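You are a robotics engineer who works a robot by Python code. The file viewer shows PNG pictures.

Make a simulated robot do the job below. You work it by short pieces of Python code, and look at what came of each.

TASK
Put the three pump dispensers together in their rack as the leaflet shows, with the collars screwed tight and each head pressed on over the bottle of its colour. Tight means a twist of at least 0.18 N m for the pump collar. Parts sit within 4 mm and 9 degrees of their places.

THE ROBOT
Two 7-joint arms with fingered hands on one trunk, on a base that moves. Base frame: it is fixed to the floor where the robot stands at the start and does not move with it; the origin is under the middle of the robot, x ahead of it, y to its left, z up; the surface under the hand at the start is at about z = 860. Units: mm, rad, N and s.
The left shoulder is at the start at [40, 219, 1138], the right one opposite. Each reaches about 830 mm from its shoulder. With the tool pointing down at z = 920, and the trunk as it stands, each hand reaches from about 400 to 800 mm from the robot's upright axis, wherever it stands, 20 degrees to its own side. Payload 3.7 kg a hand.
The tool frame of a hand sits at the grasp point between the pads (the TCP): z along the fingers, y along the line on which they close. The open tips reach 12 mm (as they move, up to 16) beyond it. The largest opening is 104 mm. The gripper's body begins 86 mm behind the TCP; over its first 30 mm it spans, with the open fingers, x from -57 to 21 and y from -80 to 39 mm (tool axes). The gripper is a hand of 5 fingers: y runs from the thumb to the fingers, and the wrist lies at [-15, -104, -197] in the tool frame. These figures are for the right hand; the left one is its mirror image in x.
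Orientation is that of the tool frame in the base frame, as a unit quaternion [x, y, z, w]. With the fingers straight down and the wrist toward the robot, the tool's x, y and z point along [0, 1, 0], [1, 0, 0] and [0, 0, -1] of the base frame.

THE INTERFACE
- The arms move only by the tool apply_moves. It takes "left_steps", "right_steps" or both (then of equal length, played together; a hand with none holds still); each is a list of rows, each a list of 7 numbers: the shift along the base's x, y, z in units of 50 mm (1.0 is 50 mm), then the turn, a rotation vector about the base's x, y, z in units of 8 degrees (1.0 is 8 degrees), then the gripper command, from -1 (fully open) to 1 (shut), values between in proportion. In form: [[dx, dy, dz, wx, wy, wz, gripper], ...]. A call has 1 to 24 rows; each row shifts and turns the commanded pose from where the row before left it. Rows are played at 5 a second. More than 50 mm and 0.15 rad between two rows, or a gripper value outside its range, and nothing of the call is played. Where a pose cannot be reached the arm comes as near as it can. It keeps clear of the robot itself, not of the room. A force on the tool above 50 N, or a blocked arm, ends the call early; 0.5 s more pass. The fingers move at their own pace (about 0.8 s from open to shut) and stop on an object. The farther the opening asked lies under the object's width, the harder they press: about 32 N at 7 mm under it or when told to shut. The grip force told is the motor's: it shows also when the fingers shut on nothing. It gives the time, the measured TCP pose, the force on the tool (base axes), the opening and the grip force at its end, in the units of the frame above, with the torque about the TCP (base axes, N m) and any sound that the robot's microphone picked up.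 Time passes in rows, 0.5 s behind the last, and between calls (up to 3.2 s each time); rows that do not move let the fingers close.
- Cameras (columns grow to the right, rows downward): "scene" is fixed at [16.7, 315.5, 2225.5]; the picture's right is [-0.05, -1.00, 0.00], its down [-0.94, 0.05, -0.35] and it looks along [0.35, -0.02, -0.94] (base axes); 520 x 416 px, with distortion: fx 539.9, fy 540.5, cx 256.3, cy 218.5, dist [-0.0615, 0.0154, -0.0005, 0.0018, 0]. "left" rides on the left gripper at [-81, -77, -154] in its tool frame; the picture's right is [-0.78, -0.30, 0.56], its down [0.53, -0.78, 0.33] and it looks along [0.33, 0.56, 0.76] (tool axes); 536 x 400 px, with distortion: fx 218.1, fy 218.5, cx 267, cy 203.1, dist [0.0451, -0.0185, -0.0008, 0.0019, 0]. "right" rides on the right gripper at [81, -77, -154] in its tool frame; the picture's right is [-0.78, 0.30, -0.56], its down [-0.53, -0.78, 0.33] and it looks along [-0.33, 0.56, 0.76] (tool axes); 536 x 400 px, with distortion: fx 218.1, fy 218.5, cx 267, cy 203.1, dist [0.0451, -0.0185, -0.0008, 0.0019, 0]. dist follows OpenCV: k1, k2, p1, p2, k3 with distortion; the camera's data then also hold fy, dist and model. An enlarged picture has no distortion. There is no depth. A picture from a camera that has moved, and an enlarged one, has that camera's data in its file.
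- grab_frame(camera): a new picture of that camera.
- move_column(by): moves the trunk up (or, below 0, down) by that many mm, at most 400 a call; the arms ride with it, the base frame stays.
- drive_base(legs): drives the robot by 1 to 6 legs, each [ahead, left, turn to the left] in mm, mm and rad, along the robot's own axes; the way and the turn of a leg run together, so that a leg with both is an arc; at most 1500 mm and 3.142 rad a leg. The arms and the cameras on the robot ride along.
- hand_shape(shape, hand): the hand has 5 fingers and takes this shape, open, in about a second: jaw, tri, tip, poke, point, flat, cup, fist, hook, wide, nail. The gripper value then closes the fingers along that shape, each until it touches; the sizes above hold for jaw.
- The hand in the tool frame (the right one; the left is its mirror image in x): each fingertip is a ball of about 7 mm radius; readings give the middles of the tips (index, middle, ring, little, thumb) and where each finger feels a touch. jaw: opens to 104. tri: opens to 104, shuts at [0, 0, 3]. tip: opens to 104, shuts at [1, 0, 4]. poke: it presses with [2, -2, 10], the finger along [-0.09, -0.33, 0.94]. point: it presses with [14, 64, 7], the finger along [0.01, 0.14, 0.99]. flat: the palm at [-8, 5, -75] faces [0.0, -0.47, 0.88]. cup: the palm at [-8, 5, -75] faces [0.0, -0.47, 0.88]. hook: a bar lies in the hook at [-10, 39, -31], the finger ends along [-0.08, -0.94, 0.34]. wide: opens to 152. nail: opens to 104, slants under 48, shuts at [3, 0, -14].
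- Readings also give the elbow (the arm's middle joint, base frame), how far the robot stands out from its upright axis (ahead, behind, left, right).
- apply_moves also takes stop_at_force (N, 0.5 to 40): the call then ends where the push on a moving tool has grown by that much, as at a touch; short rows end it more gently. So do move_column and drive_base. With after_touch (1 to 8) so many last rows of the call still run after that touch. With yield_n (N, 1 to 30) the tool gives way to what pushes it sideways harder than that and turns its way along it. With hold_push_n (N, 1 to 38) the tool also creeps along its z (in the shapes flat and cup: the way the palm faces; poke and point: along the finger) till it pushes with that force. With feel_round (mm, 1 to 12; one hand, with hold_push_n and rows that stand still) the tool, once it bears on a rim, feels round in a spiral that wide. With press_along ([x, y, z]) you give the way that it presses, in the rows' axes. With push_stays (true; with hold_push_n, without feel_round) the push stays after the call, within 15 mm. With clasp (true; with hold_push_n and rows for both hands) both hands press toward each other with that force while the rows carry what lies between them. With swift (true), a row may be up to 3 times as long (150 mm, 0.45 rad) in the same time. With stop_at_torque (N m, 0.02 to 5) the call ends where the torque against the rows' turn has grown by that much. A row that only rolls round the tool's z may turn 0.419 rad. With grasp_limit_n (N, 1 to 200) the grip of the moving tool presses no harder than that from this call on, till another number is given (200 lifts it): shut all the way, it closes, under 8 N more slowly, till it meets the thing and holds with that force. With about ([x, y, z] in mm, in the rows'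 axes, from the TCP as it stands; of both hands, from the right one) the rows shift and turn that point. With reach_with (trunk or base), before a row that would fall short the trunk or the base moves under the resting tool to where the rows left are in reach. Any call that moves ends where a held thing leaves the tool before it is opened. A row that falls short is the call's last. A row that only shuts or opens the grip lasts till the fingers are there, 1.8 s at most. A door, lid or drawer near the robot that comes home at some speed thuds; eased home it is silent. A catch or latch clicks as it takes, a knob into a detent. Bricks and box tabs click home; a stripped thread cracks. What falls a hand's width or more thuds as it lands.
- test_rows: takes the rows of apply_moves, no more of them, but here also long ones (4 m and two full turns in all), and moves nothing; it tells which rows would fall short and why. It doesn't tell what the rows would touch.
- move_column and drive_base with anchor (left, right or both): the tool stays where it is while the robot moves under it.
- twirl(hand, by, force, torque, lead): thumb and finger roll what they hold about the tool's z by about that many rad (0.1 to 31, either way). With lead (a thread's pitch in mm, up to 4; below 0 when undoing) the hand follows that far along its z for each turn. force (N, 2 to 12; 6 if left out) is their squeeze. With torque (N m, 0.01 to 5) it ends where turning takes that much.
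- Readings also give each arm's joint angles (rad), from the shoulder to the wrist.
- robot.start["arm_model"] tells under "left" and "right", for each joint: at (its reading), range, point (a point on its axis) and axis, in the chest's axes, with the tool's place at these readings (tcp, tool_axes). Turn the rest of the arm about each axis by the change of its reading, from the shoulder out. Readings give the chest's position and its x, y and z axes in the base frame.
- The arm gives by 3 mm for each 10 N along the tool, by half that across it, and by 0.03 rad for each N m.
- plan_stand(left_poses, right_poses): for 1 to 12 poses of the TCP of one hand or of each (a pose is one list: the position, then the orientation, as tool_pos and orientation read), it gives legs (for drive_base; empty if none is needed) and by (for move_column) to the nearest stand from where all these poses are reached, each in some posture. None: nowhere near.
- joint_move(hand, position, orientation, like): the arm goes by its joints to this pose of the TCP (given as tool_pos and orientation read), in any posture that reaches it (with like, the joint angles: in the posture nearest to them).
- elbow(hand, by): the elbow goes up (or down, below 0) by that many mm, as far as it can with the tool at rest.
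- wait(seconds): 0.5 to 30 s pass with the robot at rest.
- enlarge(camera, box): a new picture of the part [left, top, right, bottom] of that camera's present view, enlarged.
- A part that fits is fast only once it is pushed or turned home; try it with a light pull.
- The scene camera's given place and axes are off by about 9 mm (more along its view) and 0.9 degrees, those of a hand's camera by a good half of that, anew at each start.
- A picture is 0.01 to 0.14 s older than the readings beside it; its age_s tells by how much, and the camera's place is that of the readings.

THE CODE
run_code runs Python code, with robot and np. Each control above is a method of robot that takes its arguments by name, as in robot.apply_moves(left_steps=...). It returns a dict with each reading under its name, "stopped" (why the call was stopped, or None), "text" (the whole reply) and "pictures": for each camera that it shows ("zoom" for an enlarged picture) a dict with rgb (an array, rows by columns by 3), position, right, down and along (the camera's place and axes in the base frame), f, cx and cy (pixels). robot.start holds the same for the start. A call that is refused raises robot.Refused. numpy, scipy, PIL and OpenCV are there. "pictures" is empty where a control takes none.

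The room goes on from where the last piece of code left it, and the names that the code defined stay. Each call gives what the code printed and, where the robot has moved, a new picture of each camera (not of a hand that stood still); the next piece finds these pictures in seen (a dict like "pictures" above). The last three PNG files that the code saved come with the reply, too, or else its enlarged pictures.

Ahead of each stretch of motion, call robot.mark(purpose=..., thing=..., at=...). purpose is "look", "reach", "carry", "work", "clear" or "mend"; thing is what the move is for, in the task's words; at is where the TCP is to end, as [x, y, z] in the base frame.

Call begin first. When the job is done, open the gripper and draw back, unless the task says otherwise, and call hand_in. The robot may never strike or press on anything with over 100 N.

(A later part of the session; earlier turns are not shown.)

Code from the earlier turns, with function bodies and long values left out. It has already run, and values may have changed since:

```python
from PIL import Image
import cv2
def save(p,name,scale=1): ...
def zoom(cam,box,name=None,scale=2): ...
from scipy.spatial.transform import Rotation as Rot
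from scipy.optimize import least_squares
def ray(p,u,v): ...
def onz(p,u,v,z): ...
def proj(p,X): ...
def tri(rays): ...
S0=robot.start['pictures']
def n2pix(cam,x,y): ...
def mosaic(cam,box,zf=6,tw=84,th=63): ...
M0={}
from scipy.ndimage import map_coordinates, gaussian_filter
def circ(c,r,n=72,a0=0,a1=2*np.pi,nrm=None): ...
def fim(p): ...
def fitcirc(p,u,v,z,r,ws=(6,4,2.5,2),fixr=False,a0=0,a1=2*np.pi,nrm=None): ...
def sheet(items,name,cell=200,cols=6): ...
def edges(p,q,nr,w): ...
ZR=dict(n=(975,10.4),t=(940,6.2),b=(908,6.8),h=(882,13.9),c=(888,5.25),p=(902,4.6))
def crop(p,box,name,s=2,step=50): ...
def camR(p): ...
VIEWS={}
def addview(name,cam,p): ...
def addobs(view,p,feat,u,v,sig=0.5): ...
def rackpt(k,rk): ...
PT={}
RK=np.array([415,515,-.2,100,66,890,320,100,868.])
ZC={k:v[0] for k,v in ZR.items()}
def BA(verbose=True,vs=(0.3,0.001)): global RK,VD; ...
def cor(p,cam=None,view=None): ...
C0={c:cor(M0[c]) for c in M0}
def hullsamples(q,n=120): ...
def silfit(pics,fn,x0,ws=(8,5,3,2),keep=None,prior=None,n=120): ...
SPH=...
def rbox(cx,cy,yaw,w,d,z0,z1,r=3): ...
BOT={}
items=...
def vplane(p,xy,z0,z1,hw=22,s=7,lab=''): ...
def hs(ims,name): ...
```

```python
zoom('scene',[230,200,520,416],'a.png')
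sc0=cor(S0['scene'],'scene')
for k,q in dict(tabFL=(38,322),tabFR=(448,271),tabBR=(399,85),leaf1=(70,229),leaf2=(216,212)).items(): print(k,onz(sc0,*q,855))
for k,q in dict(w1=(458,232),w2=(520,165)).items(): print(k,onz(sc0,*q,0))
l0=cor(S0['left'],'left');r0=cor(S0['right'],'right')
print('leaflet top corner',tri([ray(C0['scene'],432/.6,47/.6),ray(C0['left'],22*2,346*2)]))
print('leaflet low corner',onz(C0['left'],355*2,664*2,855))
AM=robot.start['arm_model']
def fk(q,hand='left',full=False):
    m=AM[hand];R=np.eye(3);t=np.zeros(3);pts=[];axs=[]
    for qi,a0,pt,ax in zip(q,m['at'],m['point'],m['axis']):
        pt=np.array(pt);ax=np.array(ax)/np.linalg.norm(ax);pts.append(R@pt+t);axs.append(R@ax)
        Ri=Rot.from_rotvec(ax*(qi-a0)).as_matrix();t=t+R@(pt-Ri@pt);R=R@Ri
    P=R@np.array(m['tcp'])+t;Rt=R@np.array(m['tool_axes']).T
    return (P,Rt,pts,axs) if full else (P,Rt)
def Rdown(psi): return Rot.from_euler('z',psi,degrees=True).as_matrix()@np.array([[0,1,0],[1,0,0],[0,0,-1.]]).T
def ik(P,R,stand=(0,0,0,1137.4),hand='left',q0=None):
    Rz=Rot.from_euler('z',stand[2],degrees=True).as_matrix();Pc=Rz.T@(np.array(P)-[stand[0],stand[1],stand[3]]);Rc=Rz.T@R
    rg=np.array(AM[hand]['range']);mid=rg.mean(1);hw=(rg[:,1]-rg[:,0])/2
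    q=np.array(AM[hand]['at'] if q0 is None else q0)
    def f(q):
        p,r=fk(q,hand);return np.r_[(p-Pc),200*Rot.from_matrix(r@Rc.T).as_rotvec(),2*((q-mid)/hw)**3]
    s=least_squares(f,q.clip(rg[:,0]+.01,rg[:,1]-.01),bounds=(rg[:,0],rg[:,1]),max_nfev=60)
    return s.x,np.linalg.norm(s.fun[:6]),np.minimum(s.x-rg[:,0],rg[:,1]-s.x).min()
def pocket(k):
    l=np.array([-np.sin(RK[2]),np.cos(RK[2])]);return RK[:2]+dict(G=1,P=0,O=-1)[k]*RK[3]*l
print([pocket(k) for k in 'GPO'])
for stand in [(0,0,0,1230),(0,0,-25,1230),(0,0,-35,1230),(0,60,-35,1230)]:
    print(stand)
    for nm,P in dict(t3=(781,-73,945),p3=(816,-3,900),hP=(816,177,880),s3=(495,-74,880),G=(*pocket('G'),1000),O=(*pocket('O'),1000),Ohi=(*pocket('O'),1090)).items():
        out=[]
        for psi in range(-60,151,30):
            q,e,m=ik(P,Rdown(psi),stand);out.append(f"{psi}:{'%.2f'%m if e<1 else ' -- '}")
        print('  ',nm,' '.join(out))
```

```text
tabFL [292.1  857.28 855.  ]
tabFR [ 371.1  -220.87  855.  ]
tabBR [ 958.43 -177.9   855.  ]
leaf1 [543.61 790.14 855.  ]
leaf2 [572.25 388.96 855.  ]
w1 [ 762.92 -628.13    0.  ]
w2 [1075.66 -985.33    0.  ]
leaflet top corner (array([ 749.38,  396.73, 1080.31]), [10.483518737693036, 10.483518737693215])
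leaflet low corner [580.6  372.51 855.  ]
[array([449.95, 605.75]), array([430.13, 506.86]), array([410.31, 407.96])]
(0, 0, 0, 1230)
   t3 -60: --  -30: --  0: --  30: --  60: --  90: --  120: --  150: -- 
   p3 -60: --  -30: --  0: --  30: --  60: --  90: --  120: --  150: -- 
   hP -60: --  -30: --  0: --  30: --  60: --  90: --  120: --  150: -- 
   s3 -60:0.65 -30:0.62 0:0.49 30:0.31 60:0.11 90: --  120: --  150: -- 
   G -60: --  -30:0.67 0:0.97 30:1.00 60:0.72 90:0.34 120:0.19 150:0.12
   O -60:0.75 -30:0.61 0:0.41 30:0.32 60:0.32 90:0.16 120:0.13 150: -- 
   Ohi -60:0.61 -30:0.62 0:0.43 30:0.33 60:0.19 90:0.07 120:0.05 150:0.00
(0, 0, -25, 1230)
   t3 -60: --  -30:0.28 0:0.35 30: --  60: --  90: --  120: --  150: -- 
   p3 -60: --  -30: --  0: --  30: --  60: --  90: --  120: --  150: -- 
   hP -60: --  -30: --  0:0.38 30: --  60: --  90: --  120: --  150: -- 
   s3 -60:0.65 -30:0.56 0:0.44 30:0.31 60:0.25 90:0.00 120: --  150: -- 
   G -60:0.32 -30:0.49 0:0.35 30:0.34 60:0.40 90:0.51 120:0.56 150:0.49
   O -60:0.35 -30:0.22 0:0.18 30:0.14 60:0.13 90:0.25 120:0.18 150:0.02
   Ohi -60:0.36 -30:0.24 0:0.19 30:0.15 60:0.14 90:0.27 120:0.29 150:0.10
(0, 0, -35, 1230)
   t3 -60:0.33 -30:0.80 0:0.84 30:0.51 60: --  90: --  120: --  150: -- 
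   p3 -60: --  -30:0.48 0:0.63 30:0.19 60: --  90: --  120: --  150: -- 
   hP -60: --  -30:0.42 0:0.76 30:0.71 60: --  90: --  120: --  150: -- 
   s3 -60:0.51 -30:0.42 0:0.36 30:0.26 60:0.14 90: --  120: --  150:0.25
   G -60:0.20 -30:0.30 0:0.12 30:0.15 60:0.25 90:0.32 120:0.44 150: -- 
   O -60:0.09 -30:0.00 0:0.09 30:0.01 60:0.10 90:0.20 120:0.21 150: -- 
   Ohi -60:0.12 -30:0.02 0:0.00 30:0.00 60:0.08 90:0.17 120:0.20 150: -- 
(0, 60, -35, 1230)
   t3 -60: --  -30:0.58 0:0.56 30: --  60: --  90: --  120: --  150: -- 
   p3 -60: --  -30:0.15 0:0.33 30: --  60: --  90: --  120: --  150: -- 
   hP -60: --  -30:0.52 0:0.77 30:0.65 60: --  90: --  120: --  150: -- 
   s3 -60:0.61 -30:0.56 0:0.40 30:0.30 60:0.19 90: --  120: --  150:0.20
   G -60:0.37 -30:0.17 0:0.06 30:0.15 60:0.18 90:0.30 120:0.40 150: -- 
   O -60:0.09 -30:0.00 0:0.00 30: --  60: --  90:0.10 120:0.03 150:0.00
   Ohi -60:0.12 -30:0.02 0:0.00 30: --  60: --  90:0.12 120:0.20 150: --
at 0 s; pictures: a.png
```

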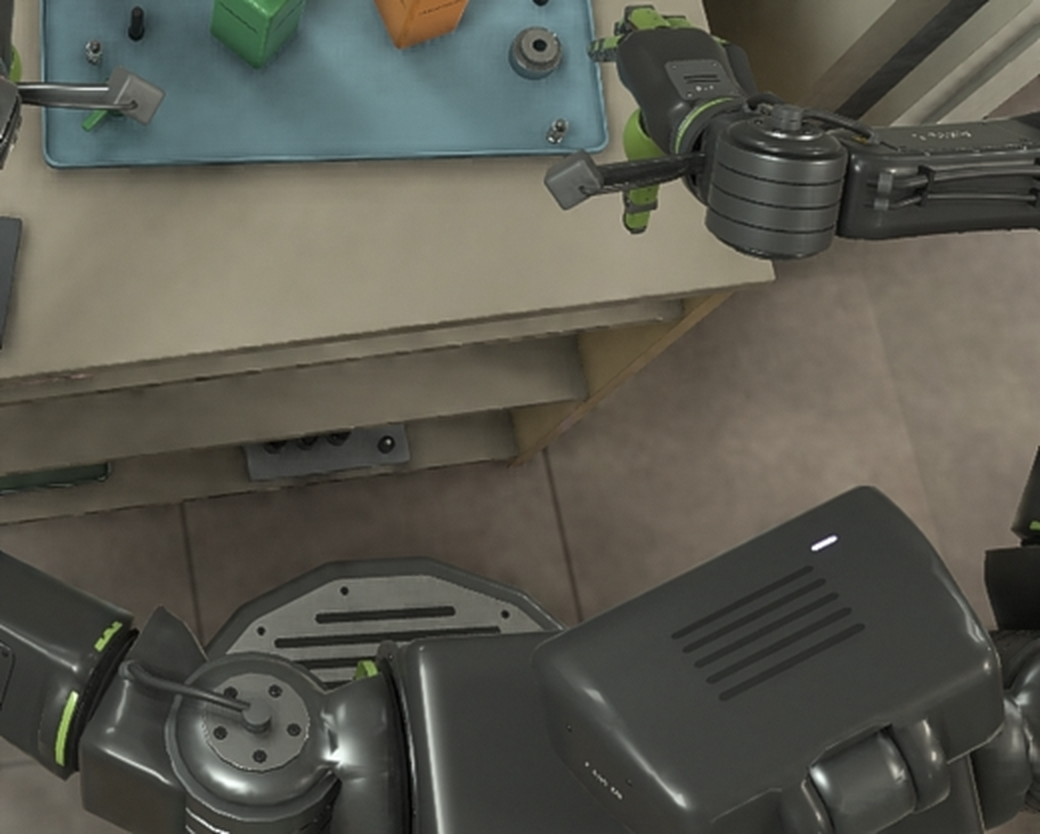

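```python
def z2full(u,v): return 230+u/1040*290, 200+v/834*216
pz=cor(zoom('scene',[230,200,520,416]),'scene')
for nm,(u,v) in dict(front=(400,558),fl=(240,608),fr=(540,603)).items():
    print(nm,[onz(pz,u/2,v/2,z) for z in (200,300)])
print('cab foot',onz(pz,512/2,466/2,0),onz(pz,0,524/2,0))
print('base in left/right cam',tri([ray(pz,345/2,591/2),ray(C0['left'],1016*2,1048*2)]),tri([ray(pz,505/2,615/2),ray(C0['right'],231*2,1000*2)]),tri([ray(pz,345/2,591/2),ray(C0['right'],104*2,1008*2)]))
def quat(R): return Rot.from_matrix(R).as_quat().tolist()
poses=[[781,-73,945]+quat(Rdown(-10)),[816,-3,900]+quat(Rdown(-10)),[816,177,880]+quat(Rdown(10)),[450,606,1000]+quat(Rdown(60)),[410,408,1090]+quat(Rdown(60)),[410,408,990]+quat(Rdown(80))]
print(robot.plan_stand(left_poses=poses)['text'])
for stand in [(70,0,-15,1230),(70,0,-20,1230),(70,-40,-20,1230),(70,-80,-15,1230),(40,-40,-25,1230),(70,0,-20,1180)]:
    print(stand)
    for nm,P in dict(t3=(781,-73,945),p3=(816,-3,900),hP=(816,177,880),s3=(495,-74,880),G=(*pocket('G'),1000),O=(*pocket('O'),1000),Ohi=(*pocket('O'),1090)).items():
        out=[]
        for psi in range(-60,151,30):
            q,e,m=ik(P,Rdown(psi),stand);out.append(f"{psi}:{'%.2f'%m if e<1 else ' -- '}")
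        print('  ',nm,' '.join(out))
```

```text
front [array([261.79, -28.63, 200.  ]), array([249.9 , -11.87, 300.  ])]
fl [array([220.11, 143.11, 200.  ]), array([210.27, 151.42, 300.  ])]
fr [array([ 208.29, -168.98,  200.  ]), array([ 199.03, -145.33,  300.  ])]
cab foot [ 383.61 -205.07    0.  ] [348.96 396.42   0.  ]
base in left/right cam (array([215.13,  97.49, 345.85]), [44.60506940947931, 44.60506940947936]) (array([216.16,  -9.78, 552.78]), [65.79106669152051, 65.79106669152051]) (array([217.14,  86.26, 478.33]), [21.422514385924377, 21.422514385924362])
legs: [[75.0, -75.0, 0.0], [0.0, 0.0, -0.524]]
by: 0.0
(70, 0, -15, 1230)
   t3 -60:0.18 -30:0.63 0:0.55 30: --  60: --  90: --  120: --  150: -- 
   p3 -60: --  -30:0.45 0:0.55 30: --  60: --  90: --  120: --  150: -- 
   hP -60: --  -30:0.60 0:0.84 30:0.75 60: --  90: --  120: --  150: -- 
   s3 -60:0.56 -30:0.50 0:0.38 30:0.28 60:0.15 90: --  120: --  150: -- 
   G -60:0.45 -30:0.52 0:0.40 30:0.37 60:0.44 90:0.55 120:0.56 150:0.48
   O -60:0.41 -30:0.27 0:0.14 30:0.00 60: --  90:0.10 120:0.06 150:0.00
   Ohi -60:0.42 -30:0.29 0:0.15 30:0.01 60:0.00 90:0.12 120:0.24 150:0.00
(70, 0, -20, 1230)
   t3 -60:0.59 -30:0.79 0:0.71 30:0.49 60: --  90: --  120: --  150: -- 
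   p3 -60: --  -30:0.70 0:0.77 30:0.45 60: --  90: --  120: --  150: -- 
   hP -60: --  -30:0.78 0:0.98 30:0.77 60:0.50 90: --  120: --  150: -- 
   s3 -60:0.49 -30:0.43 0:0.35 30:0.27 60:0.08 90: --  120: --  150: -- 
   G -60:0.39 -30:0.40 0:0.27 30:0.26 60:0.32 90:0.44 120:0.50 150:0.50
   O -60:0.26 -30:0.13 0:0.09 30: --  60: --  90:0.06 120:0.07 150:0.00
   Ohi -60:0.28 -30:0.16 0:0.10 30:0.00 60: --  90:0.08 120:0.26 150:0.01
(70, -40, -20, 1230)
   t3 -60:0.71 -30:0.89 0:0.80 30:0.58 60: --  90: --  120: --  150: -- 
   p3 -60: --  -30:0.78 0:0.86 30:0.66 60: --  90: --  120: --  150: -- 
   hP -60: --  -30:0.73 0:0.96 30:0.83 60:0.58 90: --  120: --  150: -- 
   s3 -60:0.42 -30:0.34 0:0.34 30:0.25 60:0.05 90: --  120: --  150: -- 
   G -60:0.25 -30:0.49 0:0.32 30:0.30 60:0.34 90:0.46 120:0.53 150:0.57
   O -60:0.28 -30:0.13 0:0.09 30:0.10 60:0.05 90:0.14 120:0.20 150:0.02
   Ohi -60:0.29 -30:0.16 0:0.09 30:0.12 60:0.06 90:0.15 120:0.27 150:0.12
(70, -80, -15, 1230)
   t3 -60:0.58 -30:0.85 0:0.80 30:0.62 60: --  90: --  120: --  150: -- 
   p3 -60: --  -30:0.64 0:0.79 30:0.58 60: --  90: --  120: --  150: -- 
   hP -60: --  -30:0.43 0:0.80 30:0.78 60:0.30 90: --  120: --  150: -- 
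   s3 -60:0.44 -30:0.34 0:0.37 30:0.25 60:0.10 90: --  120: --  150: -- 
   G -60: --  -30:0.33 0:0.48 30:0.46 60:0.49 90:0.58 120:0.64 150:0.13
   O -60:0.44 -30:0.28 0:0.21 30:0.23 60:0.17 90:0.25 120:0.31 150:0.11
   Ohi -60:0.44 -30:0.30 0:0.22 30:0.23 60:0.19 90:0.27 120:0.32 150:0.22
(40, -40, -25, 1230)
   t3 -60:0.58 -30:0.93 0:0.80 30:0.54 60: --  90: --  120: --  150: -- 
   p3 -60: --  -30:0.65 0:0.78 30:0.54 60: --  90: --  120: --  150: -- 
   hP -60: --  -30:0.55 0:0.85 30:0.81 60:0.36 90: --  120: --  150: -- 
   s3 -60:0.45 -30:0.36 0:0.37 30:0.25 60:0.09 90: --  120: --  150: -- 
   G -60: --  -30:0.48 0:0.29 30:0.27 60:0.32 90:0.43 120:0.53 150:0.56
   O -60:0.24 -30:0.09 0:0.08 30:0.08 60:0.11 90:0.20 120:0.24 150:0.08
   Ohi -60:0.26 -30:0.13 0:0.06 30:0.08 60:0.12 90:0.21 120:0.25 150:0.17
(70, 0, -20, 1180)
   t3 -60:0.66 -30:0.80 0:0.75 30:0.53 60: --  90: --  120: --  150: -- 
   p3 -60:0.23 -30:0.80 0:0.81 30:0.59 60: --  90: --  120: --  150: -- 
   hP -60:0.18 -30:0.88 0:0.93 30:0.70 60:0.50 90: --  120: --  150: -- 
   s3 -60:0.41 -30:0.35 0:0.38 30:0.32 60:0.08 90: --  120: --  150: -- 
   G -60:0.32 -30:0.42 0:0.27 30:0.23 60:0.29 90:0.39 120:0.42 150:0.44
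   O -60:0.26 -30:0.11 0:0.04 30: --  60: --  90:0.05 120:0.17 150:0.00
   Ohi -60:0.33 -30:0.23 0:0.19 30:0.06 60:0.03 90:0.13 120:0.21 150:0.07
at 0 s; pictures: scene, 109_zoom.png
```

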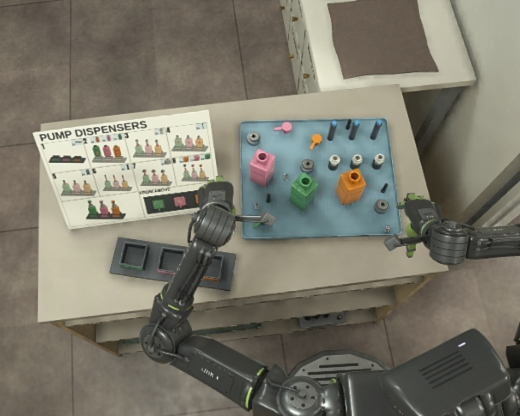

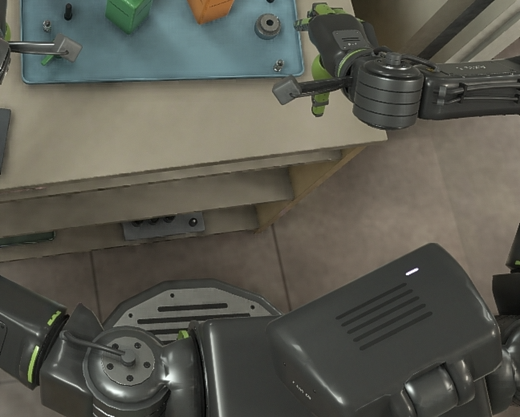

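```python
for stand in [(65,-85,-15,1137),(65,-85,-15,1225),(65,-110,-14,1225)]:
    print(stand)
    for nm,P,psi in [('t3',(781,-73,945),0),('t3hi',(781,-73,1035),0),('p3',(816,-3,895),0),('hP',(816,177,880),10),('c1',(789,274,875),10),('s3',(495,-74,880),0),('s3hi',(495,-74,960),0),('Gpick',(595,151,945),45),('Ghi',(595,151,1030),45),('G',(*pocket('G'),950),79),('G',(*pocket('G'),1000),0),('Ghi',(*pocket('G'),1100),0),('O',(*pocket('O'),1000),0),('Ohi',(*pocket('O'),1100),0),('O',(*pocket('O'),1030),60),('mid',(500,250,1100),0)]:
        q,e,m=ik(P,Rdown(psi),stand);print('  ',nm,psi,q,'%.1f %.2f'%(e,m))
```

```text
(65, -85, -15, 1137)
   t3 0 [ 1.43  0.43 -1.27  1.06  0.85 -1.29  0.89] 0.0 0.71
   t3hi 0 [ 1.69  0.41 -1.45  1.    1.09 -1.33  0.86] 0.0 0.67
   p3 0 [ 1.26  0.46 -1.02  0.91  0.72 -1.18  0.66] 0.0 0.82
   hP 10 [ 1.2   0.78 -1.02  0.97  0.84 -1.1   0.61] 0.0 0.91
   c1 10 [ 1.06  0.96 -0.86  1.02  0.92 -1.06  0.44] 0.0 0.95
   s3 0 [ 1.58  0.66 -1.82  2.26  0.81 -1.59  1.93] 0.0 0.25
   s3hi 0 [ 1.9   0.66 -1.85  2.28  1.11 -1.55  1.91] 0.0 0.23
   Gpick 45 [ 1.76  1.14 -1.79  2.04  1.02 -1.73  1.92] 0.0 0.28
   Ghi 45 [ 2.08  1.1  -1.89  2.    1.21 -1.8   1.82] 0.0 0.20
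   G 79 [ 0.87  2.04 -1.24  1.53  1.22 -1.09  1.4 ] 0.0 0.53
   G 0 [-0.48  1.19  1.51  1.09  1.15 -1.69 -0.7 ] 0.0 0.32
   Ghi 0 [-0.26  1.42  1.54  0.94  0.97 -1.89 -0.72] 0.0 0.12
   O 0 [ 1.72  2.33 -1.4   2.07  1.61 -1.22  0.  ] 0.0 0.24
   Ohi 0 [-0.75  1.1   1.78  1.95  1.47 -1.94  0.06] 0.0 0.07
   O 60 [ 1.17  2.25 -1.03  2.27  1.26 -1.47  1.43] 0.0 0.24
   mid 0 [-0.36  1.42  1.11  2.16  1.42 -1.78  0.64] 0.0 0.23
(65, -85, -15, 1225)
   t3 0 [ 1.25  0.39 -1.21  1.01  0.7  -1.18  0.91] 0.0 0.80
   t3hi 0 [ 1.48  0.44 -1.36  1.06  0.92 -1.26  0.92] 0.0 0.74
   p3 0 [ 1.14  0.4  -1.03  0.79  0.67 -1.    0.67] 0.0 0.75
   hP 10 [ 1.01  0.66 -0.83  0.82  0.69 -0.96  0.55] 0.0 0.79
   c1 10 [ 0.89  0.85 -0.74  0.88  0.83 -0.9   0.39] 0.0 0.84
   s3 0 [ 1.12  0.67 -1.63  2.15  0.46 -1.62  1.79] 0.0 0.37
   s3hi 0 [ 1.55  0.66 -1.81  2.25  0.78 -1.6   1.93] 0.0 0.26
   Gpick 45 [ 1.38  1.12 -1.63  2.    0.8  -1.65  1.97] 0.0 0.36
   Ghi 45 [ 1.75  1.14 -1.79  2.04  1.01 -1.73  1.92] 0.0 0.28
   G 79 [ 0.59  1.95 -1.32  1.5   1.18 -0.81  1.64] 0.0 0.62
   G 0 [-0.45  1.04  1.36  1.11  1.17 -1.52 -0.77] 0.0 0.48
   Ghi 0 [-0.48  1.21  1.52  1.08  1.14 -1.71 -0.7 ] 0.0 0.29
   O 0 [ 1.2   2.35 -1.59  2.09  1.68 -0.56 -0.03] 0.0 0.22
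   Ohi 0 [ 1.73  2.31 -1.36  2.06  1.62 -1.27  0.01] 0.0 0.25
   O 60 [ 1.09  2.22 -1.33  2.32  1.   -1.25  1.64] 0.0 0.19
   mid 0 [-0.49  1.21  1.01  2.29  1.22 -1.63  0.61] 0.0 0.22
(65, -110, -14, 1225)
   t3 0 [ 1.25  0.43 -1.21  1.04  0.73 -1.16  0.88] 0.0 0.83
   t3hi 0 [ 1.43  0.46 -1.26  1.08  0.86 -1.29  0.86] 0.0 0.72
   p3 0 [ 1.13  0.42 -0.99  0.79  0.67 -0.99  0.61] 0.0 0.75
   hP 10 [ 1.03  0.66 -0.82  0.76  0.73 -0.92  0.47] 0.0 0.72
   c1 10 [ 0.94  0.83 -0.76  0.78  0.9  -0.86  0.29] 0.0 0.75
   s3 0 [ 1.06  0.74 -1.58  2.18  0.43 -1.6   1.72] 0.0 0.33
   s3hi 0 [ 1.5   0.74 -1.77  2.29  0.75 -1.59  1.86] 0.0 0.22
   Gpick 45 [ 1.11  1.15 -1.3   1.99  0.72 -1.68  1.83] 0.1 0.32
   Ghi 45 [ 1.7   1.19 -1.73  2.03  0.98 -1.71  1.84] 0.0 0.30
   G 79 [ 0.54  1.9  -1.27  1.38  1.25 -0.78  1.54] 0.0 0.66
   G 0 [-0.39  1.13  1.3   0.93  1.17 -1.5  -0.86] 0.0 0.51
   Ghi 0 [-0.37  1.3   1.45  0.9   1.1  -1.69 -0.8 ] 0.0 0.32
   O 0 [ 1.29  2.31 -1.6   2.    1.73 -0.64 -0.14] 0.0 0.25
   Ohi 0 [ 1.71  2.28 -1.36  1.97  1.65 -1.25 -0.07] 0.0 0.28
   O 60 [ 1.11  2.21 -1.35  2.25  1.01 -1.2   1.57] 0.0 0.27
   mid 0 [-0.49  1.19  1.03  2.23  1.23 -1.62  0.52] 0.0 0.28
at 0 s; pictures: none, as the robot has not moved
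```

```python
def show(r,h='left'):
    R=Rot.from_quat(r[h+'_orientation']).as_matrix();psi=np.degrees(np.arctan2(R[1,1],R[0,1]))
    print('t',r['time'],'stop:',r['stopped'],'P',np.array(r[h+'_tool_pos']),'psi %.1f'%psi,'zax',R[:,2].round(3).tolist(),'F',r[h+'_contact_force'],'M',r[h+'_moment'],'gap',r[h+'_finger_gap'],'grip',r[h+'_gripper_force'])
    print('   q',r[h+'_joint angles'],'elbow',r[h+'_elbow'])
    ex=[l for l in r['text'].split('\n') if not l.startswith(('left_','right_','time','trunk','robot x','stands out','chest','at '))]
    if ex:print('   ',ex)
    ex=[l for l in r['text'].split('\n') if l.startswith('left_') and 'touch' in l]
    if ex:print('   ',ex)
th=np.radians(-15);A=np.array([[np.sin(th)/th,-(1-np.cos(th))/th],[(1-np.cos(th))/th,np.sin(th)/th]])
leg=np.linalg.solve(A,[65,-100]);print(leg)
robot.mark(purpose='reach',thing='green bottle',at=[595,151,945])
r=robot.drive_base(legs=[[float(leg[0]),float(leg[1]),float(th)]]);print(r['text'])
```

```text
[ 77.72 -90.92]
time: 1.9
left_tool_pos: [613.1, 120.0, 1088.9]
left_orientation: [0.792, 0.611, -0.001, 0.0]
left_contact_force: [-0.5, 0.0, -0.3]
left_moment: [0.0, 0.0, -0.02]
left_finger_gap: 103.7
left_gripper_force: 0.1
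left_shape: jaw
left_fingertips: [[-5.8, 58.4, 2.7], [11.2, 58.4, 3.3], [28.1, 60.4, 0.5], [42.9, 57.3, -17.8], [0.1, -58.7, 1.7]]
left_joint angles: [1.119, 1.033, -0.412, 1.894, 1.148, -1.824, 0.504]
left_elbow: [385.1, 321.0, 1081.5]
right_tool_pos: [458.2, -264.8, 1061.7]
right_orientation: [0.791, 0.611, -0.001, 0.0]
right_contact_force: [0.4, 0.5, 0.5]
right_moment: [0.02, -0.02, -0.02]
right_finger_gap: 103.6
right_gripper_force: 0.1
right_shape: jaw
right_fingertips: [[6.3, 58.1, 3.3], [-10.4, 59.1, 3.6], [-28.0, 58.6, 0.3], [-43.1, 56.6, -19.0], [-0.7, -58.5, 1.7]]
right_joint angles: [1.665, 0.503, -1.222, 2.121, 1.182, -1.862, 1.475]
right_elbow: [288.6, -528.4, 1173.3]
trunk travel left (down, up): [-375.0, 96.0]
robot x, y, heading: [66.0, -96.9, -0.259]
stands out: [551.0, 359.0, 566.0, 424.0]
chest position: [68.1, -99.4, 1138.4]
chest axes: [[0.9672, -0.2539, -0.0021], [0.2539, 0.9672, -0.0008], [0.0022, 0.0002, 1.0]]
at 2 s; pictures: scene, right, left
```

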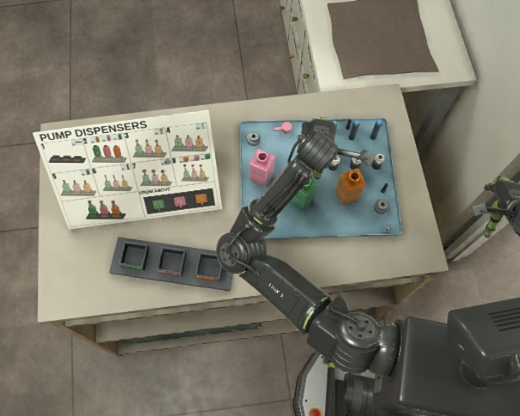

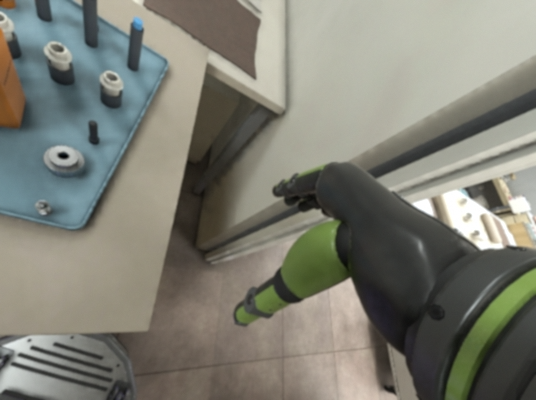

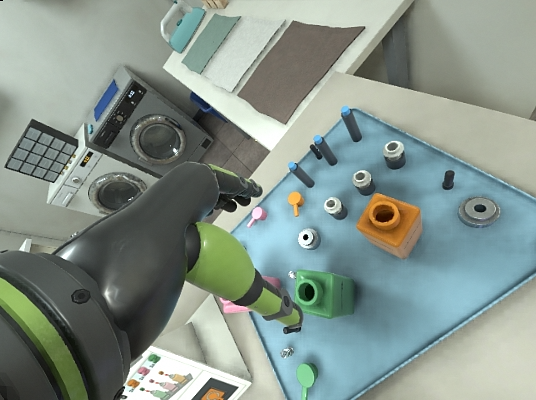

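```python
RAD={k:v[1] for k,v in ZR.items()}
def frame(cam):
    p=robot.grab_frame(camera=cam)['pictures'][cam];p['cam']=cam;return p
def zat(fr,X,half=30):
    """zoom of camera of frame fr round world point X"""
    cam=fr['cam'];u,v=proj(cor(fr),X)[0];H,W=fr['rgb'].shape[:2];hw=half*W/H
    u=np.clip(u,hw,W-hw);v=np.clip(v,half,H-half)
    p=zoom(cam,[u-hw,v-half,u+hw,v+half]);p['cam']=cam;return p
def visible(fr,X,m=6):
    c=cor(fr);u,v=proj(c,X)[0];H,W=fr['rgb'].shape[:2]
    d=(X-c['position']);return m<u<W-m and m<v<H-m and d@c['along']/np.linalg.norm(d)>.5
def findcirc(p,X,r,R=25,**kw):
    """coarse search for the circle near its predicted place, then fit"""
    q=proj(p,circ(X,r,48,**kw));q2=proj(p,circ(X,r*1.02,48,**kw));nr=q2-q;nr/=np.linalg.norm(nr,axis=1)[:,None]
    f=fim(p);best=(-1,0,0)
    gx=[cv2.Sobel(gaussian_filter(c,1.0),cv2.CV_32F,1,0) for c in f];gy=[cv2.Sobel(gaussian_filter(c,1.0),cv2.CV_32F,0,1) for c in f]
    d=np.arange(-R,R+.1,1.);DX,DY=np.meshgrid(d,d)
    XX=q[:,0][:,None,None]+DX;YY=q[:,1][:,None,None]+DY
    S=np.sqrt(sum((map_coordinates(a,[YY,XX],order=1)*nr[:,0,None,None]+map_coordinates(b,[YY,XX],order=1)*nr[:,1,None,None])**2 for a,b in zip(gx,gy)))
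    S=np.sqrt(S).mean(0);i=np.unravel_index(S.argmax(),S.shape)
    u,v=proj(p,X)[0]+[DX[i],DY[i]]
    g=fitcirc(p,u,v,X[2],r,ws=(3,2),fixr=True,**kw);return fitcirc(p,*g['uv'],X[2],r,ws=(2,1.5),**kw)
PEND={}
def survey(name,cam,feats,out='a.png',R=25):
    fr=frame(cam);items=[];PEND[name]=(fr,{})
    for k in feats:
        if not visible(fr,PT[k]):continue
        p=zat(fr,PT[k],33);f=findcirc(cor(p),PT[k],RAD[k[0]],R);PEND[name][1][k]=(p,f)
        items.append((p,f['q'],f"{k} r{f['r']:.2f} e{f['res']:.2f}"));print(k,'d',(f['c']-PT[k])[:2],'r %.2f e %.2f'%(f['r'],f['res']))
    if items:sheet(items,out,180,6)
def accept(name,skip=()):
    fr,d=PEND[name];addview(name,fr['cam'],fr)
    for k,(p,f) in d.items():
        if k not in skip:addobs(name,p,k,*f['uv'],0.4 if k[0]!='p' else 1.5)
survey('left1','left',['nG','nO','t1','t2','t3','b1','b2','b3','hP','hO','hG','c2','c3','p2','p3'])
survey('right1','right',['t3','b2','b3','c3','p2'],'b.png')
survey('scene1','scene',['hG','nP'],'c.png',R=10)
```

```text
nG d [-2.52  0.65] r 10.24 e 0.09
nO d [-2.56  0.77] r 10.25 e 0.12
t1 d [-2.96  0.67] r 6.24 e 0.15
t2 d [-2.93  0.9 ] r 6.24 e 0.17
t3 d [-2.91  1.07] r 6.24 e 0.14
b1 d [-2.77  0.74] r 6.84 e 0.06
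b2 d [-2.76  0.86] r 6.84 e 0.08
b3 d [-2.72  0.9 ] r 6.82 e 0.09
hP d [-2.7   0.55] r 13.93 e 0.18
hO d [-2.82  0.7 ] r 14.04 e 0.12
hG d [-2.39  0.7 ] r 14.04 e 0.16
c2 d [-2.47  0.56] r 5.62 e 0.08
c3 d [-2.21  0.95] r 5.53 e 0.16
p2 d [-2.66  1.22] r 4.83 e 0.17
p3 d [-3.45  1.27] r 4.70 e 0.23
t3 d [-1.59  2.3 ] r 6.28 e 0.26
b2 d [-1.77  2.38] r 6.82 e 0.11
b3 d [-1.83  2.27] r 6.80 e 0.09
c3 d [-1.85  2.01] r 5.53 e 0.14
p2 d [-1.9   2.11] r 4.70 e 0.24
hG d [-3.01  5.1 ] r 13.34 e 0.84
nP d [-0.03 -0.08] r 10.32 e 0.09
at 2 s; pictures: a.png, b.png, c.png
```

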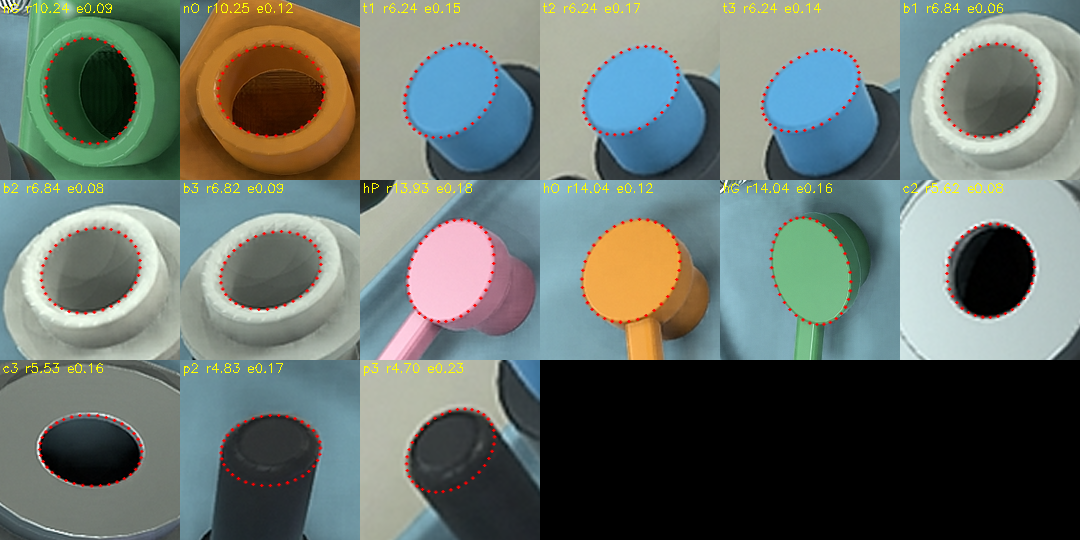

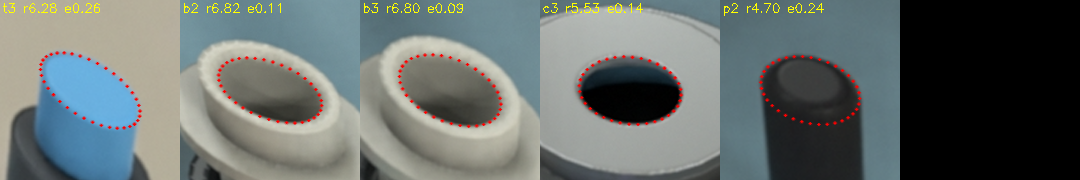

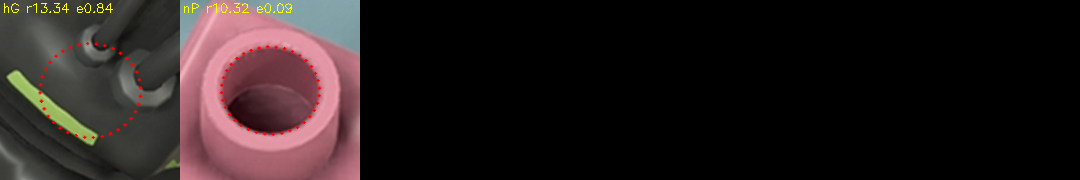

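```python
accept('left1');accept('right1')
VIEWS['left0']['loose']=6;VIEWS['right0']['loose']=6
BA()
r=robot.move_column(by=85,anchor='left');show(r)
r=robot.hand_shape(shape='tri',hand='left');show(r);print(r['left_fingertips'],r['trunk travel left (down, up)'],r['chest position'])
LAST=r
```

```text
scene [ 2.59 -4.72 -1.03] [0.43 0.28 0.21] sd [2.9  2.67 5.48] [0.09 0.1  0.16]
left [ 1.01 -0.34 -2.29] [-0.07  0.13  0.04] sd [2.   1.91 3.2 ] [0.12 0.1  0.14]
right [-3.14 -0.84 -3.43] [ 0.01  0.14 -0.03] sd [1.99 1.89 3.15] [0.15 0.14 0.16]
rack [428.67 505.17  -0.2  100.22  63.34 896.74 319.65  98.68 865.94] -11.401807910527115 [2.79 3.34 0.  ]
{'b': np.float64(909.0), 'c': np.float64(884.4), 'h': np.float64(882.6), 'n': np.float64(982.1), 'p': np.float64(901.9), 't': np.float64(945.4)} [3.8  3.89 3.89 3.52 3.83 3.66]
{'b1': [690.2, 54.8], 'b2': [688.7, -7.4], 'b3': [687.1, -69.6], 'c1': [785.3, 273.6], 'c2': [689.9, 128.0], 'c3': [557.4, -63.5], 'hG': [536.6, 260.9], 'hO': [769.2, 95.3], 'hP': [812.5, 177.0], 'nG': [592.2, 151.5], 'nO': [599.7, 25.1], 'nP': [668.2, 257.1], 'p1': [593.7, 243.3], 'p2': [606.2, -76.3], 'p3': [812.0, -1.8], 't1': [780.6, 52.5], 't2': [779.0, -9.7], 't3': [777.6, -71.9]}
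rms 0.4586037953048954 [('left0', 'RG_nl', [0.4, 2.8])]
{'left0': [0.95, 0.51, -0.64, -0.09, 0.0, 0.07], 'right0': [-1.38, 0.48, -1.27, 0.01, 0.01, 0.01], 'left1': [-0.01, -0.02, 0.01, -0.0, 0.01, -0.0], 'right1': [0.0, -0.02, 0.02, -0.0, 0.01, -0.0]}
t 3.9 stop: None P [ 612.9  120.3 1088.5] psi -14.7 zax [-0.002, -0.001, -1.0] F [-0.1, -0.2, 0.1] M [-0.01, -0.05, -0.01] gap 103.7 grip 0.1
   q [0.813, 1.126, -0.386, 1.997, 1.093, -1.581, 0.548] elbow [346.5, 346.6, 1135.8]
t 4.8 stop: None P [ 612.9  120.2 1088.7] psi -14.7 zax [-0.002, -0.001, -1.0] F [1.0, 0.0, 0.2] M [0.01, 0.0, -0.02] gap 102.3 grip 0.2
   q [0.815, 1.126, -0.386, 1.997, 1.093, -1.583, 0.548] elbow [346.5, 346.6, 1135.8]
[[-8.4, 57.6, 2.8], [9.0, 59.2, 4.5], [24.5, -8.2, -49.7], [37.7, -9.2, -55.0], [0.1, -58.7, 1.7]] [-460.0, 11.0] [68.1, -97.9, 1222.0]
at 5 s; pictures: scene, right
```

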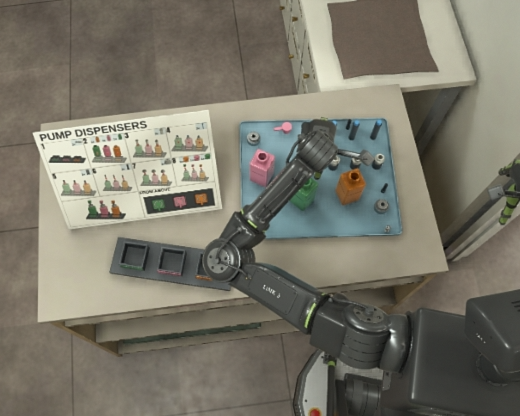

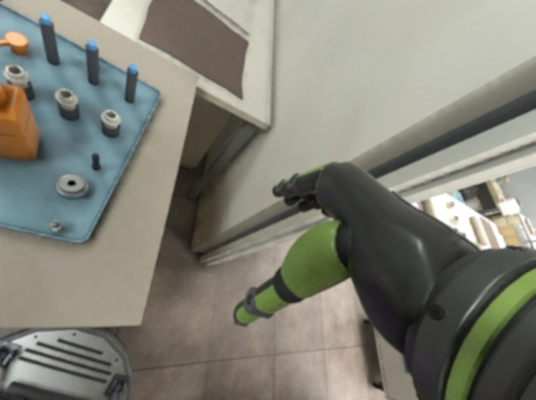

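```python
from scipy.interpolate import PchipInterpolator
def tool(r=None):
    r=r or LAST;return np.array(r['left_tool_pos'],float),Rot.from_quat(r['left_orientation']).as_matrix()
def g_of(gap): return float(np.clip(1-2*gap/104.,-1,1))
GRIP=[-1.]
def plan(way,R1=None,gap=None,step=36,rstep=0.115,nmin=2,gspan=(0,1),rspan=(0,1),rnd=25):
    """smooth rows from the present pose through waypoints; corners rounded"""
    P0,R0=tool();W=np.vstack([P0]+[np.array(w,float) for w in way])
    pts=[W[0]]
    for i in range(1,len(W)-1):
        a,b=W[i-1]-W[i],W[i+1]-W[i];la,lb=np.linalg.norm(a),np.linalg.norm(b)
        rr=rnd[i-1] if np.ndim(rnd) else rnd
        A=W[i]+a/la*min(rr,la*(.5 if i>1 else .9));B=W[i]+b/lb*min(rr,lb*(.5 if i<len(W)-2 else .9))
        for t in np.linspace(0,1,9):pts.append((1-t)**2*A+2*t*(1-t)*W[i]+t*t*B)
    pts.append(W[-1]);pts=np.array(pts);cs=np.r_[0,np.cumsum(np.linalg.norm(np.diff(pts,axis=0),axis=1))]+np.arange(len(pts))*1e-9
    rv=np.zeros(3) if R1 is None else Rot.from_matrix(R1@R0.T).as_rotvec()
    for n in range(nmin,80):
        v=np.minimum(1,np.minimum(np.arange(n)+1,n-np.arange(n))/3.);s=np.r_[0,np.cumsum(v)]/v.sum()
        sr=np.clip((s-rspan[0])/(rspan[1]-rspan[0]),0,1)
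        if np.diff(s).max()*cs[-1]<=step and np.diff(sr).max()*np.linalg.norm(rv)<=rstep:break
    P=np.stack([np.interp(s*cs[-1],cs,pts[:,k]) for k in range(3)],1)
    g1=GRIP[0] if gap is None else g_of(gap);sg=np.clip((s-gspan[0])/(gspan[1]-gspan[0]),0,1)
    return [[*(np.diff(P,axis=0)[i]/50).tolist(),*(rv*(sr[i+1]-sr[i])/np.radians(8)).tolist(),float(GRIP[0]+(g1-GRIP[0])*sg[i+1])] for i in range(n)]
def run(rows,quiet=False,**kw):
    global LAST
    for i in range(0,len(rows),24):
        r=robot.apply_moves(left_steps=rows[i:i+24],**kw);LAST=r;GRIP[0]=rows[i:i+24][-1][6]
        if r['stopped']:break
    if not quiet:show(r)
    return r
def go(way,psi=None,gap=None,R=None,kw={},**k):
    if np.ndim(way)==1:way=[way]
    return run(plan(way,R if psi is None else Rdown(psi),gap,**k),**kw)
def test(way,psi=None,**k):
    if np.ndim(way)==1:way=[way]
    rows=plan(way,None if psi is None else Rdown(psi),**k);print(len(rows),robot.test_rows(left_steps=rows[:24])['text'])
tgt=[*PT['nG'][:2],1005]
test(tgt,45.4)
r=go(tgt,45.4,gap=76);print(r['left_fingertips'])
survey('left2','left',['nG','nP','nO','t1','b1','hP','hO','hG','c1','c2','p1'])
```

```text
12 every row is in reach
left fingertips at the last pose, as now bent (base frame): [[638.0, 186.0, 1004.0], [626.0, 199.0, 1003.0], [568.0, 162.0, 1057.0], [558.0, 170.0, 1062.0], [550.0, 109.0, 1005.0]]
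t 8.4 stop: None P [ 591.4  152.6 1006.9] psi 45.3 zax [-0.001, -0.002, -1.0] F [-0.2, -0.2, 0.7] M [0.0, 0.0, 0.05] gap 75.2 grip 0.0
   q [0.838, 1.047, -0.724, 2.075, 0.663, -2.012, 1.628] elbow [358.2, 328.0, 1117.1]
    ["left joints allow a turn about the tool's z of: [4.538, -1.396]"]
[[-9.0, 45.1, 3.8], [8.8, 45.2, 4.2], [24.8, -6.8, -54.7], [35.8, -7.4, -61.9], [-0.1, -46.3, 3.7]]
nG d [0.24 1.21] r 10.36 e 0.63
nP d [-1.43  3.67] r 10.33 e 0.14
nO d [-1.18  1.78] r 10.43 e 0.65
t1 d [-0.92  2.97] r 6.24 e 0.40
b1 d [-1.11  2.93] r 6.82 e 0.14
hP d [-0.76  3.64] r 14.07 e 0.22
hO d [-0.94  3.2 ] r 14.05 e 0.15
hG d [-0.17 -3.04] r 13.85 e 0.66
c1 d [-0.64  3.94] r 5.68 e 0.11
c2 d [-1.17  2.96] r 5.50 e 0.32
p1 d [-1.25  3.55] r 4.75 e 0.17
at 8 s; pictures: scene, left, a.png
```

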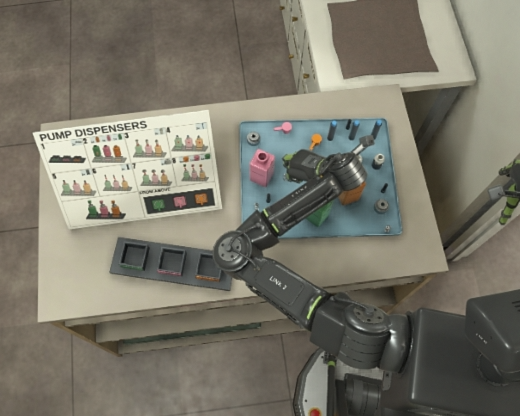

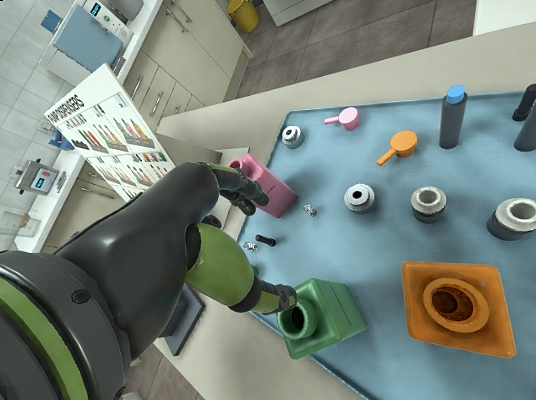

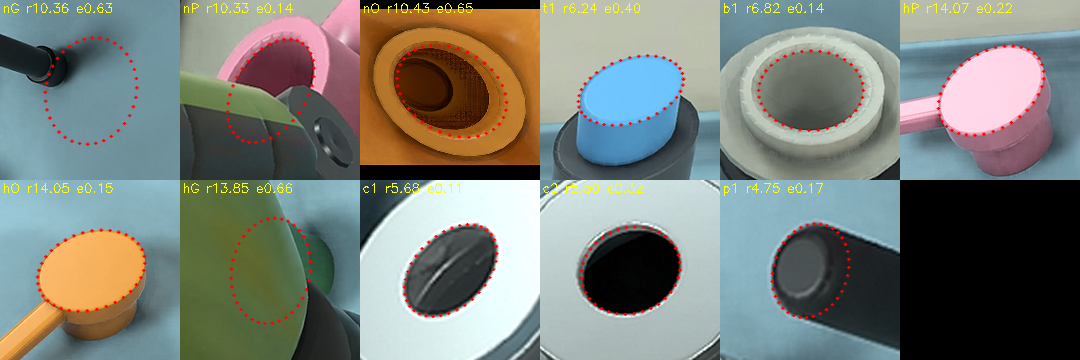

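```python
print(r['text'])
fr=frame('left');c=cor(fr)
print(onz(c,297,320,982),onz(c,455,303,982),proj(c,PT['nG']),proj(c,PT['nO']))
zoom('scene',[260,140,390,240],'a.png');zoom('left',[240,240,400,380],'b.png')
```

```text
time: 8.4
left_tool_pos: [591.4, 152.6, 1006.9]
left_orientation: [0.38, 0.925, -0.001, 0.0]
left_contact_force: [-0.2, -0.2, 0.7]
left_moment: [0.0, 0.0, 0.05]
left_finger_gap: 75.2
left_gripper_force: 0.0
left_shape: tri
left_fingertips: [[-9.0, 45.1, 3.8], [8.8, 45.2, 4.2], [24.8, -6.8, -54.7], [35.8, -7.4, -61.9], [-0.1, -46.3, 3.7]]
left_joint angles: [0.838, 1.047, -0.724, 2.075, 0.663, -2.012, 1.628]
left_elbow: [358.2, 328.0, 1117.1]
right_tool_pos: [458.3, -264.7, 1146.6]
right_orientation: [0.791, 0.611, -0.001, 0.0]
right_contact_force: [0.0, 0.0, 1.2]
right_moment: [0.03, 0.02, -0.01]
right_finger_gap: 103.6
right_gripper_force: 0.0
right_shape: jaw
right_fingertips: [[6.3, 58.1, 3.3], [-10.4, 59.1, 3.6], [-28.0, 58.6, 0.3], [-43.1, 56.6, -19.0], [-0.7, -58.5, 1.7]]
right_joint angles: [1.667, 0.504, -1.222, 2.121, 1.183, -1.862, 1.473]
right_elbow: [290.9, -526.0, 1254.5]
left joints allow a turn about the tool's z of: [4.538, -1.396]
trunk travel left (down, up): [-460.0, 11.0]
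robot x, y, heading: [65.9, -96.7, -0.259]
stands out: [498.0, 298.0, 566.0, 424.0]
chest position: [68.0, -98.1, 1222.3]
chest axes: [[0.9673, -0.2538, -0.0022], [0.2538, 0.9673, -0.0011], [0.0024, 0.0005, 1.0]]
[543.35 115.48 982.  ] [599.07  27.35 982.  ] [[281.29 247.89]] [[460.4 303.7]]
at 8 s; pictures: a.png, b.png
```

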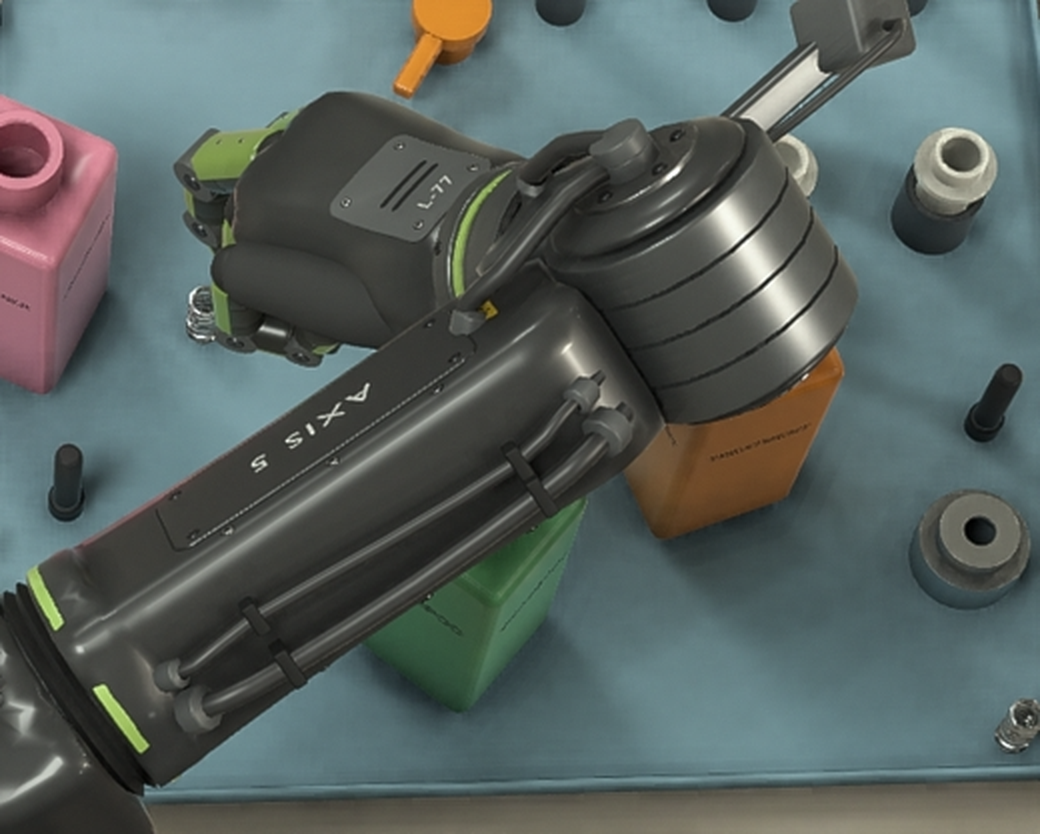

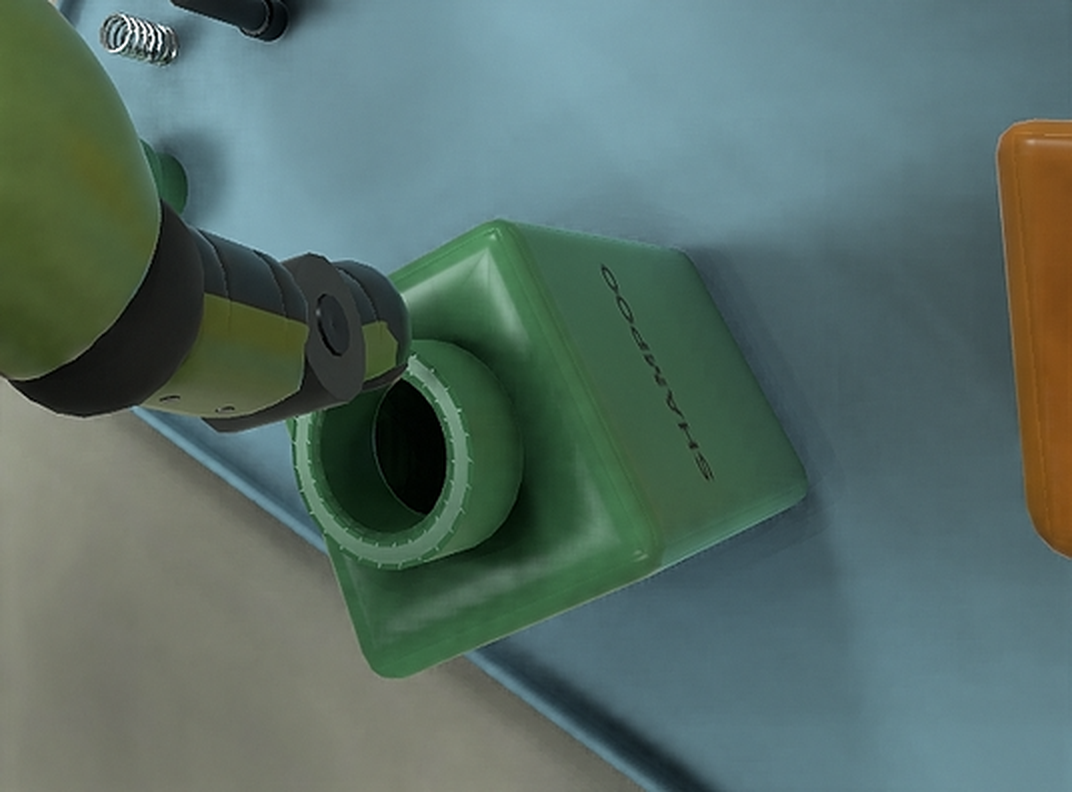

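```python
accept('left2',skip=('nG','nO','hG','nP'))
BA()
survey('left2b','left',['nO','t1','b1','b2','hP','hO','c1','c2'],'c.png',R=8)
fr=frame('left');p=zoom('left',[240,250,400,380]);p['cam']='left';pc=cor(p)
X=onz(cor(fr),297,320,ZC['n']);pn=cor(zat(fr,X));f=findcirc(pn,X,10.3,R=15);print(f['c'],f['r'],f['res'])
x,qs,e=silfit([pc],lambda y:rbox(y[1],y[2],np.radians(y[0]),51.1,51.1,y[3],y[3]+104.2),[-44,f['c'][0],f['c'][1],ZC['n']-122.2],ws=(10,6,3,2),prior=[30,2,2,2],keep=lambda j,P,nr:~((P[:,0]<215)&(P[:,1]<290)))
print(x,e);sheet([(pn,f['q'],'n'),(pc,qs[0],'G')],'a.png',450,2);GB=x
```

```text
scene [ 3.89 -4.63  0.39] [0.37 0.25 0.19] sd [2.25 2.11 4.44] [0.08 0.09 0.14]
left [ 1.35  0.71 -4.64] [-0.16  0.17  0.08] sd [1.47 0.94 1.96] [0.1  0.08 0.13]
right [-3.28  0.14 -5.63] [ 0.01  0.09 -0.07] sd [1.61 1.39 2.13] [0.15 0.13 0.15]
rack [426.18 504.01  -0.2   99.9   63.13 899.31 318.63  98.35 868.59] -11.386524862285155 [1.27 1.5  0.  ]
{'b': np.float64(911.3), 'c': np.float64(886.9), 'h': np.float64(885.1), 'n': np.float64(984.2), 'p': np.float64(904.3), 't': np.float64(947.6)} [2.79 2.82 2.83 2.69 2.8  2.74]
{'b1': [686.9, 55.2], 'b2': [685.4, -6.7], 'b3': [683.9, -68.7], 'c1': [781.7, 273.4], 'c2': [686.6, 128.1], 'c3': [554.7, -62.7], 'hG': [533.8, 260.6], 'hO': [765.5, 95.6], 'hP': [808.6, 177.1], 'nG': [589.4, 151.6], 'nO': [596.9, 25.5], 'nP': [665.0, 256.8], 'p1': [590.8, 243.1], 'p2': [603.3, -75.4], 'p3': [808.2, -1.1], 't1': [776.9, 53.0], 't2': [775.4, -9.0], 't3': [774.0, -70.9]}
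rms 0.46622567825305905 [('left0', 'RG_nl', [0.4, 2.7])]
{'left0': [0.79, 0.4, -0.65, -0.04, -0.03, 0.03], 'right0': [-1.08, 0.42, -1.18, 0.02, -0.0, 0.03], 'left1': [-0.04, -0.01, -0.0, 0.01, -0.02, -0.03], 'right1': [-0.01, -0.01, 0.01, 0.0, 0.0, -0.0], 'left2': [0.04, 0.0, 0.0, -0.01, 0.03, 0.03]}
nO d [-0.22 -0.11] r 10.47 e 0.68
t1 d [0.19 0.23] r 6.20 e 0.36
b1 d [0.14 0.24] r 6.78 e 0.14
b2 d [0.09 0.13] r 6.77 e 0.15
hP d [0.21 0.45] r 13.98 e 0.24
hO d [0.19 0.29] r 13.96 e 0.13
c1 d [0.2 0.5] r 5.66 e 0.10
c2 d [0.17 0.33] r 5.61 e 0.13
[542.44 113.98 984.16] 10.27250954078096 0.5589649820755048
[-43.66 540.9  117.14 860.75] 0.198340259943635
at 8 s; pictures: c.png, a.png
```

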